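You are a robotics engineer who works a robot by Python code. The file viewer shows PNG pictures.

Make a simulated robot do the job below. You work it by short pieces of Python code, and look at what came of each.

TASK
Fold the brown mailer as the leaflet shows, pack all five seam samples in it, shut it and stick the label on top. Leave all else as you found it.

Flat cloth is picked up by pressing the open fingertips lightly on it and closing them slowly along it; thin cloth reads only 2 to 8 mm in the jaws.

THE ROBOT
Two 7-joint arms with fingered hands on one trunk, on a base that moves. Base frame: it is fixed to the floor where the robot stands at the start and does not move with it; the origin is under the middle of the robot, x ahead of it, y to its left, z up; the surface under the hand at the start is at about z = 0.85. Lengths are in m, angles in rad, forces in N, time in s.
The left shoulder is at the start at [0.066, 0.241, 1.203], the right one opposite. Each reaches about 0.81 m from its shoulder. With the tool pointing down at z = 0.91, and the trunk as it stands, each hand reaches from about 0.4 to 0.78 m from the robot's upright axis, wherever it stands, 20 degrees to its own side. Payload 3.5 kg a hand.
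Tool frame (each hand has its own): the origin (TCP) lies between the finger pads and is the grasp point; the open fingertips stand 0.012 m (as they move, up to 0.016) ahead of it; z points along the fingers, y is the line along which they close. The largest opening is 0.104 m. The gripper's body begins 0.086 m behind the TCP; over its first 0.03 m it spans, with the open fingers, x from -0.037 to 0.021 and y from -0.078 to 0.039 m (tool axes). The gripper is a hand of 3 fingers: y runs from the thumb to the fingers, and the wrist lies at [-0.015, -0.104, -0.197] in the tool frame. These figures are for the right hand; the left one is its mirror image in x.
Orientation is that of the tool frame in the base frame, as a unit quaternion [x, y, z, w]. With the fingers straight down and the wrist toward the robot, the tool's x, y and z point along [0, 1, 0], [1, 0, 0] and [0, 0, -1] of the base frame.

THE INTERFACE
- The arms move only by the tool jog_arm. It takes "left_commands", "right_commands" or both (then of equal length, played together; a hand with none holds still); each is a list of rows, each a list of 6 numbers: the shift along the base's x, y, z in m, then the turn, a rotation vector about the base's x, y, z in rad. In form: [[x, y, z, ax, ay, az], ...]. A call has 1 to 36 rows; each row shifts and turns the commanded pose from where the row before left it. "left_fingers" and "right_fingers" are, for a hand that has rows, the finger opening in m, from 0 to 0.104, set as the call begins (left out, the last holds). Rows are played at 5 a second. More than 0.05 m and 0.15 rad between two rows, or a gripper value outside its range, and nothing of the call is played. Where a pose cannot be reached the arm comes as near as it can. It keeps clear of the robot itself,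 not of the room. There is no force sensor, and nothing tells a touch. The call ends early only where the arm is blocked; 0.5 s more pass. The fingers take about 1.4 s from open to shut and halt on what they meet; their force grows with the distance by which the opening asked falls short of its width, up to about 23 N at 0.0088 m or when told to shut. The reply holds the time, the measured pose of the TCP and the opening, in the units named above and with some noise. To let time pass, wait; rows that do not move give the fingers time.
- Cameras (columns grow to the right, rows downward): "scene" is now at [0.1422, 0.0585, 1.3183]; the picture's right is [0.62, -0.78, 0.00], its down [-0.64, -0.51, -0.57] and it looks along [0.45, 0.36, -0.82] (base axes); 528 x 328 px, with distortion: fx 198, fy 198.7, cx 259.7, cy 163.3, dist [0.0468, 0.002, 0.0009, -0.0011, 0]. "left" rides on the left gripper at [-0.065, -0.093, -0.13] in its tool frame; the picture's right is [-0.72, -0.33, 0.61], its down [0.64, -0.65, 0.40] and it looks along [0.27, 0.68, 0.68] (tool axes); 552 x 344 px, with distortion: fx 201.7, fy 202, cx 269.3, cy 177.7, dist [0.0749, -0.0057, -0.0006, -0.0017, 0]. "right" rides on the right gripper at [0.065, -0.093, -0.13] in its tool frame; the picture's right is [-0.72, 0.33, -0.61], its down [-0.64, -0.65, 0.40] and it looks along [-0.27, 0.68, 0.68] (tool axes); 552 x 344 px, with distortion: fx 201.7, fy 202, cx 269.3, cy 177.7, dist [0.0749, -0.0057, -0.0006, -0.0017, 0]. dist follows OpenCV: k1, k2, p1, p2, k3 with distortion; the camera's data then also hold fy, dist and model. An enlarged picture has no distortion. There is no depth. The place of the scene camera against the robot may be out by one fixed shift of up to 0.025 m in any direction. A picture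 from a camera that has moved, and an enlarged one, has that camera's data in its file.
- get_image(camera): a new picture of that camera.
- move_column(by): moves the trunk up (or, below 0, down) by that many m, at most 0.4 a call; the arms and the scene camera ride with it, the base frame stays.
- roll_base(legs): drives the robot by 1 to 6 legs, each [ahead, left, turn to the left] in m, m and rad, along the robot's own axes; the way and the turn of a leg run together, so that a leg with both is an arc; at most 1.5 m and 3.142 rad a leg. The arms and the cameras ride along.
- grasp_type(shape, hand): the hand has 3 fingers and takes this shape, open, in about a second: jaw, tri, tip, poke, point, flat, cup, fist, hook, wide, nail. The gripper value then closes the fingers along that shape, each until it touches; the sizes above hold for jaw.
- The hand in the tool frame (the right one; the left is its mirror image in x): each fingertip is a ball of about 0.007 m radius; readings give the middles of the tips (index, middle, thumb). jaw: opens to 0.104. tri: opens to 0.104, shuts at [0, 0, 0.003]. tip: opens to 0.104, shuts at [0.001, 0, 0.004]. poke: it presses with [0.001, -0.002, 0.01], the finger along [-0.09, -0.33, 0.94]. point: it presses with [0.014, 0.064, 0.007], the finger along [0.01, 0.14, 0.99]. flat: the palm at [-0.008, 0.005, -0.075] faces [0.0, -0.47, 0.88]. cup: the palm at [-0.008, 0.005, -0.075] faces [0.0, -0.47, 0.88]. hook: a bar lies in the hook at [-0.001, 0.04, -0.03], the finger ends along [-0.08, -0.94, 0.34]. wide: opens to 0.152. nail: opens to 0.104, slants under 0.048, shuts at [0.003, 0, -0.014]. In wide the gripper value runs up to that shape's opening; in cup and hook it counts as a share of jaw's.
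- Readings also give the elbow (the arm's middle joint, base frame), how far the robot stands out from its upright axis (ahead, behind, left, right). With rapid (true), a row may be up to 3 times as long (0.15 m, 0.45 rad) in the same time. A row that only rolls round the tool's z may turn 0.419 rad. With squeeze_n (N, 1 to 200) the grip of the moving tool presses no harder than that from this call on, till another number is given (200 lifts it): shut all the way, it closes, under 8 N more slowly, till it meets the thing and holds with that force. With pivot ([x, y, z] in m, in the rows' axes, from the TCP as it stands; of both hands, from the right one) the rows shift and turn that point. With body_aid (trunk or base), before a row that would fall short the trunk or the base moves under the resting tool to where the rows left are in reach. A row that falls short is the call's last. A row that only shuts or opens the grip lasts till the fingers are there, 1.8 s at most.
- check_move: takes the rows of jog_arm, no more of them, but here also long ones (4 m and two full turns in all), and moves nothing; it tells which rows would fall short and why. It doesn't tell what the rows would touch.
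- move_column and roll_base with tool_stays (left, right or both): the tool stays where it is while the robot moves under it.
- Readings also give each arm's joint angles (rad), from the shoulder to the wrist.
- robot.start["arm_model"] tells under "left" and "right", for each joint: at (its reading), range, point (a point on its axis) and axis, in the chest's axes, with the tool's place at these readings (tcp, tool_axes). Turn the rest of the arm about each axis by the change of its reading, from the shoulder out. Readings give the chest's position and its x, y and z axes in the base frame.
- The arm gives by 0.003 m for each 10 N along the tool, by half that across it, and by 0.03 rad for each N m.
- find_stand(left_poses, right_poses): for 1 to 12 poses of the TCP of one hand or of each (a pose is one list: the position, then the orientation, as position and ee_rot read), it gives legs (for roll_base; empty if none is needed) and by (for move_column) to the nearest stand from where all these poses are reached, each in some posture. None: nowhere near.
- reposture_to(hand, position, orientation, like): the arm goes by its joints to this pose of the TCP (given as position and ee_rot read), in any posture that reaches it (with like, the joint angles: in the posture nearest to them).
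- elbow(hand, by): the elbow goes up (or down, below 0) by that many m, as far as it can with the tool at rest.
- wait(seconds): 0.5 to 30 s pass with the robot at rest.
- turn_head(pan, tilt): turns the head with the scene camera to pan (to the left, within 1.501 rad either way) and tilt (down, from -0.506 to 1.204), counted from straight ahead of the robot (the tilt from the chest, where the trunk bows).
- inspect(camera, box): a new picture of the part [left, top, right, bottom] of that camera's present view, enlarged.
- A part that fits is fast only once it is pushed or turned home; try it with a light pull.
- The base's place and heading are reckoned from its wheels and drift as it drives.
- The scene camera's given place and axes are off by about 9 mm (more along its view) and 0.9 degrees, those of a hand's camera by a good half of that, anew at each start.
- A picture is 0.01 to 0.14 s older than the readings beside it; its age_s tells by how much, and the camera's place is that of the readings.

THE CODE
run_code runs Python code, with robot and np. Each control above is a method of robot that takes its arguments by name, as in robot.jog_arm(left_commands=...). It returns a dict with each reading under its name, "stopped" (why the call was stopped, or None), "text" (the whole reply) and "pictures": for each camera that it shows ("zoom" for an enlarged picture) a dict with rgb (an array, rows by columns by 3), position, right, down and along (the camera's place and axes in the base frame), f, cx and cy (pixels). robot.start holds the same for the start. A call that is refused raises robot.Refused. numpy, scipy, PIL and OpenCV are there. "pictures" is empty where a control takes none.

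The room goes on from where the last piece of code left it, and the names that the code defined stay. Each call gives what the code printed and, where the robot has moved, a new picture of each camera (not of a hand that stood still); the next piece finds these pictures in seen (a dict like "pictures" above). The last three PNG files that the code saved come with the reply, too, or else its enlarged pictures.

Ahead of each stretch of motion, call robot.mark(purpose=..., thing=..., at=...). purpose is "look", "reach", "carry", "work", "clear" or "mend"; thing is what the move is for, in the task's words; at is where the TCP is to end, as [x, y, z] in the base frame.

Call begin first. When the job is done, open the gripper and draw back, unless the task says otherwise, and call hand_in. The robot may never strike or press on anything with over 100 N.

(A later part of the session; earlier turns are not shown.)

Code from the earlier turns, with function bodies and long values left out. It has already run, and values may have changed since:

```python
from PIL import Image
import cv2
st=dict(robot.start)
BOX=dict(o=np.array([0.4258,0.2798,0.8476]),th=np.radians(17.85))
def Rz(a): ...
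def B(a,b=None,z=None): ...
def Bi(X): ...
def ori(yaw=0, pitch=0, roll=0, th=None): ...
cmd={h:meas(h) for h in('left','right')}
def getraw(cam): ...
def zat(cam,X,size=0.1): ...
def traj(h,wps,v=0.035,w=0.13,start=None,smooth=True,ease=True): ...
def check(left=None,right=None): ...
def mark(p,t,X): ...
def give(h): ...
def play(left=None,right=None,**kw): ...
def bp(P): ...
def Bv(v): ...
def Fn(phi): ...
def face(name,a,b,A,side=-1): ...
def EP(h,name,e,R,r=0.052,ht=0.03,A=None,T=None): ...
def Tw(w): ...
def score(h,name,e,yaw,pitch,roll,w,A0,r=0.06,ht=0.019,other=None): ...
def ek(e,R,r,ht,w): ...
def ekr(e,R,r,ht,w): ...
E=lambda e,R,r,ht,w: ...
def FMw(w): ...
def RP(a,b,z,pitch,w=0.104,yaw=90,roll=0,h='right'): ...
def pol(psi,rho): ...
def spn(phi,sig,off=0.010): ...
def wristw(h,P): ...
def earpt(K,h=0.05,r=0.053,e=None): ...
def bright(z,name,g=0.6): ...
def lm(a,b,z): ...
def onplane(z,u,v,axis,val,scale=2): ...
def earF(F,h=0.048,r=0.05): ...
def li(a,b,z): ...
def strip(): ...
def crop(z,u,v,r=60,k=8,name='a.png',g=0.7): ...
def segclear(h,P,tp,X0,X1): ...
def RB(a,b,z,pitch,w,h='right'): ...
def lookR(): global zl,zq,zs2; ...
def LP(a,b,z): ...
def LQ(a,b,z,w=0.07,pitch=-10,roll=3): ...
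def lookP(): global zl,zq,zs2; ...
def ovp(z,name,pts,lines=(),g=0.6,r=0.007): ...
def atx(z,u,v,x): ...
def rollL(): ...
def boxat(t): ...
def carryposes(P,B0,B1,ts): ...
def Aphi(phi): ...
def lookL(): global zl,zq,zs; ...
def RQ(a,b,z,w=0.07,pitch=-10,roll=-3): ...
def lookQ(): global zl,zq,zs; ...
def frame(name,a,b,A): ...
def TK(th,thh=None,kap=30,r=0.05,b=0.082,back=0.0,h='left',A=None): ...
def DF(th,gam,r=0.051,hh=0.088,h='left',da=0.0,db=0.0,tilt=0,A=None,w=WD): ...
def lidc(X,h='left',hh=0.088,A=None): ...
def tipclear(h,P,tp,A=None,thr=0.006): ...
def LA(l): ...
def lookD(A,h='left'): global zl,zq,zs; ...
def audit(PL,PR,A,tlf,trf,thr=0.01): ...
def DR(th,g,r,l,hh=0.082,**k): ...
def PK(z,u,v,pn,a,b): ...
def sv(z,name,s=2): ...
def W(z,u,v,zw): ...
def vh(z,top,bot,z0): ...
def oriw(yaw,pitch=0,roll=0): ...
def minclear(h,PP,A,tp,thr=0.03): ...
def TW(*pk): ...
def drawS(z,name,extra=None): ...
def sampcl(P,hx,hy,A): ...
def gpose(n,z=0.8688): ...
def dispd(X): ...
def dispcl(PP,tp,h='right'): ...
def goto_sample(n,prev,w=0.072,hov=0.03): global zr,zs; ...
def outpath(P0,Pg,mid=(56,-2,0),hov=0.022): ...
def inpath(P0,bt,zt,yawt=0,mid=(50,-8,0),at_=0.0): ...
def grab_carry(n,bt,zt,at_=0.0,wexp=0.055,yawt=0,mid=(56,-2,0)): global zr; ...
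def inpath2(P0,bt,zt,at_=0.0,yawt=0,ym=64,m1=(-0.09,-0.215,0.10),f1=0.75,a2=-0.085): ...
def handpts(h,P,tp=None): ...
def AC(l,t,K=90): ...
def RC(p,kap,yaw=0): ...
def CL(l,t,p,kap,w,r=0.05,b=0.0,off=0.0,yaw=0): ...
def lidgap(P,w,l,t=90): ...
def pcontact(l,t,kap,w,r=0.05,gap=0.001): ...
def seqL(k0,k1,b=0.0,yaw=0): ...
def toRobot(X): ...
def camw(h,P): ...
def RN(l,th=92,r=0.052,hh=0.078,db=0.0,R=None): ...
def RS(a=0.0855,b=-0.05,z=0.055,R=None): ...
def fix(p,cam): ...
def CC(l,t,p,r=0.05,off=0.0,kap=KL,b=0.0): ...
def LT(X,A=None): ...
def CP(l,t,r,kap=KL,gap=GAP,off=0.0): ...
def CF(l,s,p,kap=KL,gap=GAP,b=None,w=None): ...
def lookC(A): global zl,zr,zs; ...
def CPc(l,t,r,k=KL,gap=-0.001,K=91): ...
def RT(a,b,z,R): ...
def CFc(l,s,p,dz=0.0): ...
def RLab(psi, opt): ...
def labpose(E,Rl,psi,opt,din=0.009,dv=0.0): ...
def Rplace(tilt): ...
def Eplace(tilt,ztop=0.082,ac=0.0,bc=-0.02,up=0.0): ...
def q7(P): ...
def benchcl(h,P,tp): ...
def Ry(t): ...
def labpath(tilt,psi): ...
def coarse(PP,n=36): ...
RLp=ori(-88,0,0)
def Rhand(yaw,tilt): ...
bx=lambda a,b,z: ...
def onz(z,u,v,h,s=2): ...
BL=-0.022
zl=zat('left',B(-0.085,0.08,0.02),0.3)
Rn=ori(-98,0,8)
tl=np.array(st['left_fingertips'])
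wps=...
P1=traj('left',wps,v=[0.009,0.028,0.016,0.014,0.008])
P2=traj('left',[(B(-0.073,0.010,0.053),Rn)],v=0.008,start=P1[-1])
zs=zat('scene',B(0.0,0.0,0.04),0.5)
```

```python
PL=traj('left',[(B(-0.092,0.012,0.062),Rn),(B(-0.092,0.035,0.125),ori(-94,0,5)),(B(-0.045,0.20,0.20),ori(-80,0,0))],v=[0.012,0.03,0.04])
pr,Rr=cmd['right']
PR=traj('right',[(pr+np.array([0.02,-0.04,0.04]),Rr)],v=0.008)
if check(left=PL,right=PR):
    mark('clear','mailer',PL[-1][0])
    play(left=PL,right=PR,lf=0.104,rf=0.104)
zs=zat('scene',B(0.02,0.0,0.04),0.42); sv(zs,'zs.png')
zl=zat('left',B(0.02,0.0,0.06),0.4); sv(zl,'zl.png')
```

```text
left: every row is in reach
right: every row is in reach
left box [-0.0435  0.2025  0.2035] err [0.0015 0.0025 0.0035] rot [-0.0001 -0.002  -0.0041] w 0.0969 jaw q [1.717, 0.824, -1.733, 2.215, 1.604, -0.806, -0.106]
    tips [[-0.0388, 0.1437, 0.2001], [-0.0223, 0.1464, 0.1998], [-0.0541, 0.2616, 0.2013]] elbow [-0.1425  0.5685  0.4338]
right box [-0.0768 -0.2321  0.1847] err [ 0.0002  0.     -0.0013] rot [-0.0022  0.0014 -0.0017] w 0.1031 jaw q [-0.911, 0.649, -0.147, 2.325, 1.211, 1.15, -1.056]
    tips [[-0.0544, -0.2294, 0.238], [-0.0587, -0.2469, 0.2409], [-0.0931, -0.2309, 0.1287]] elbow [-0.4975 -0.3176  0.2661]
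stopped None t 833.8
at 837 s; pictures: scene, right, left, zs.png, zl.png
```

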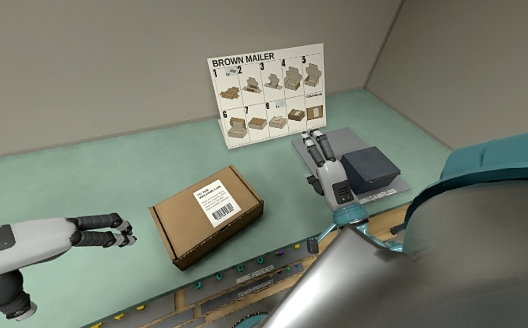

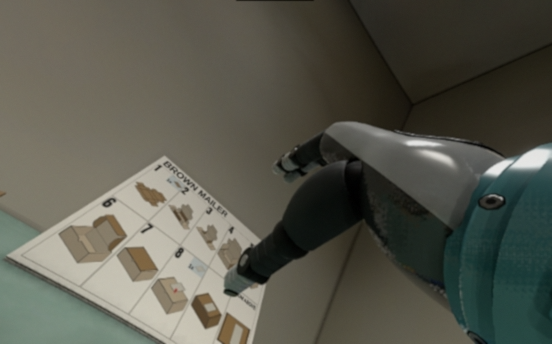

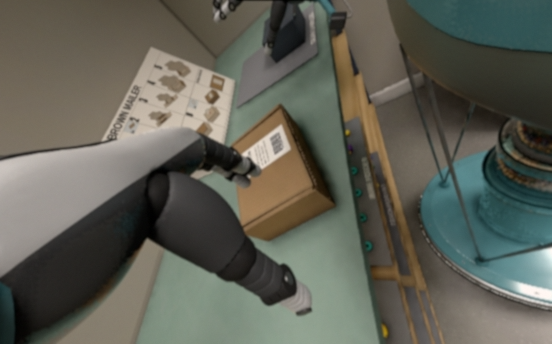

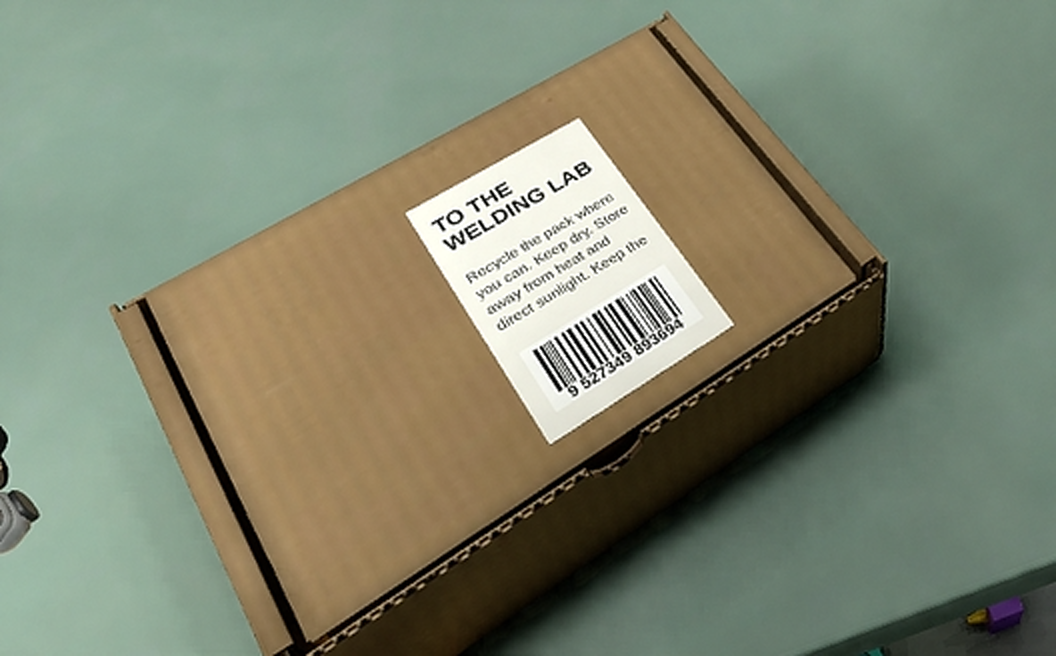

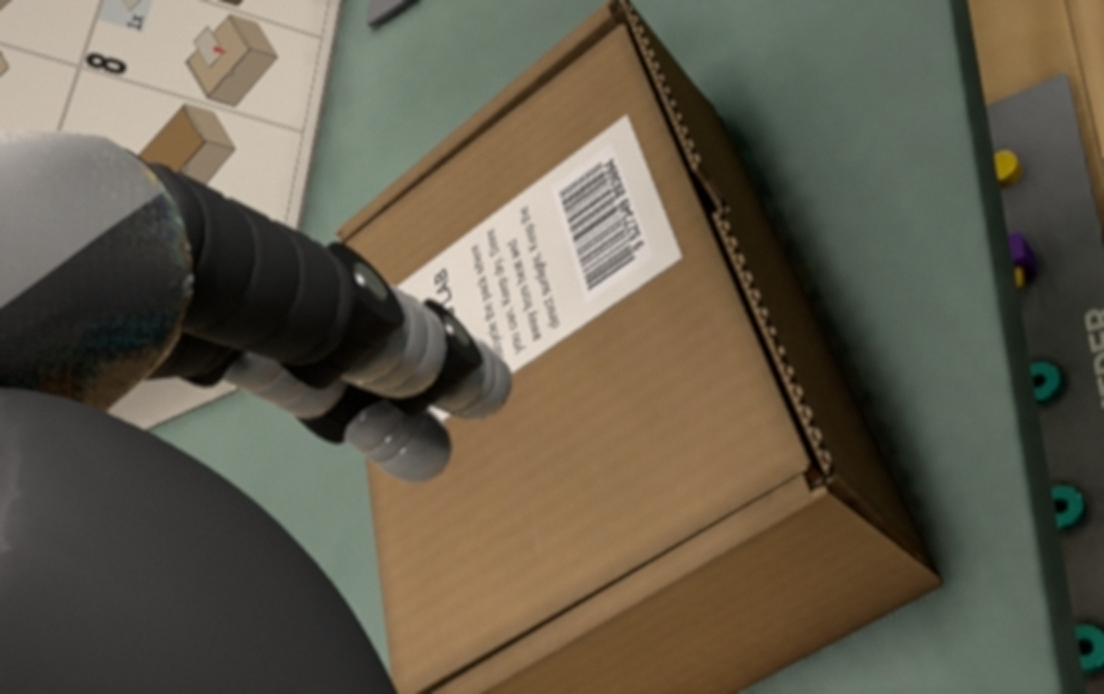

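```python
q=robot.inspect(camera='scene',box=[200,35,360,150])['pictures']['zoom']
Image.fromarray(cv2.resize(q['rgb'],None,fx=2,fy=2,interpolation=cv2.INTER_CUBIC)).save('leaf.png')
p=getraw('scene'); Image.fromarray(cv2.resize(p['rgb'],None,fx=2,fy=2,interpolation=cv2.INTER_CUBIC)).save('now.png')
Image.fromarray(cv2.resize(robot.start['pictures']['scene']['rgb'],None,fx=2,fy=2,interpolation=cv2.INTER_CUBIC)).save('start.png')
```

```text
at 840 s; pictures: leaf.png, now.png, start.png
```

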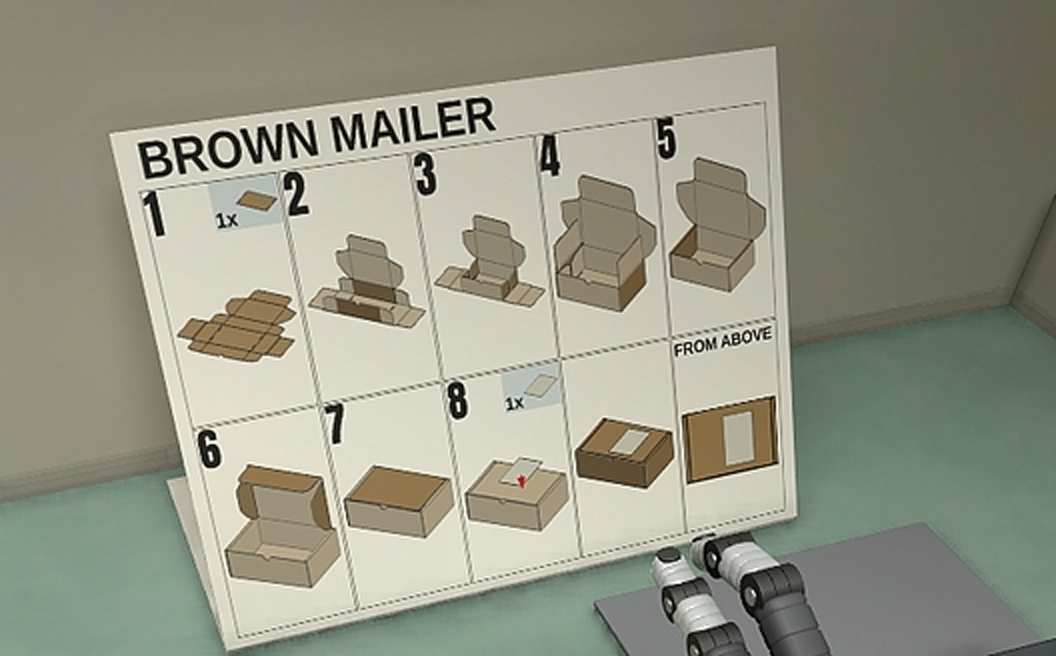

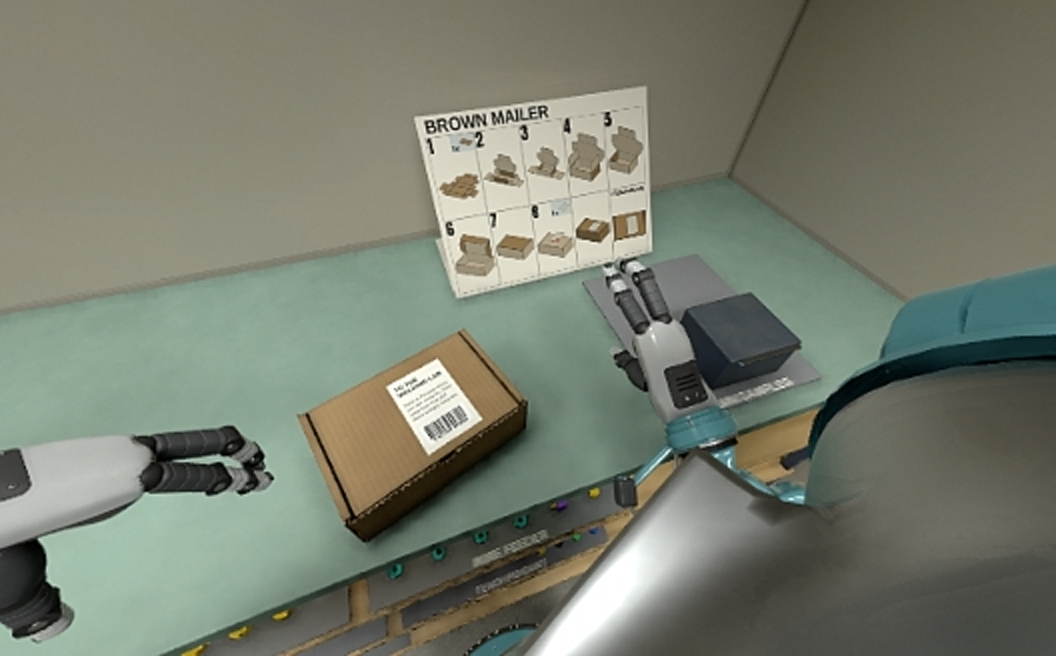

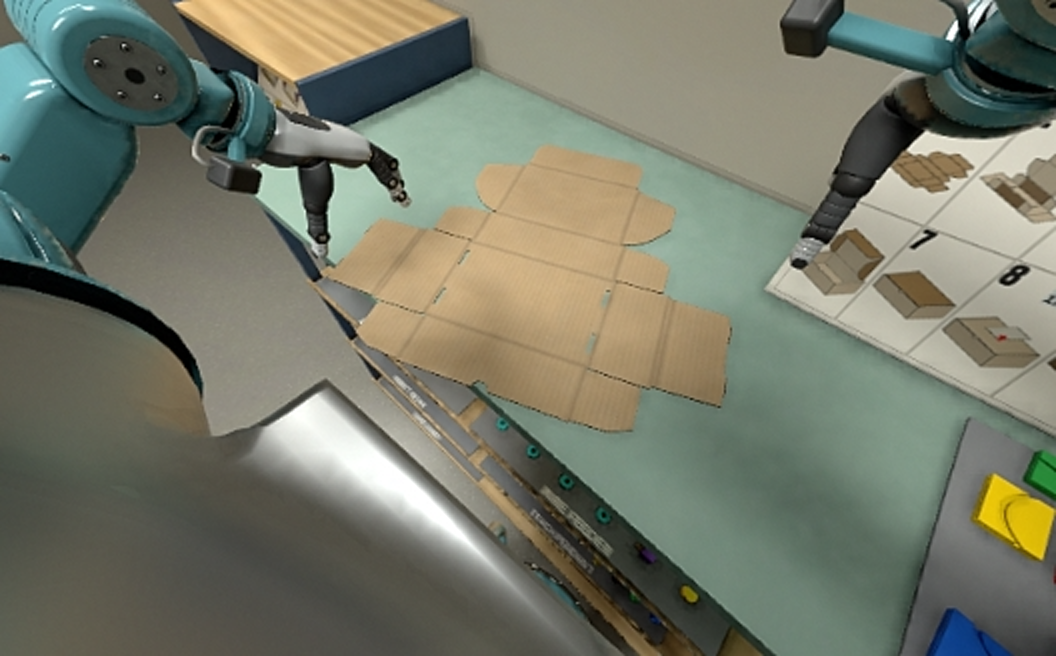

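Request:
hand_in()

```text
Handed in.
```

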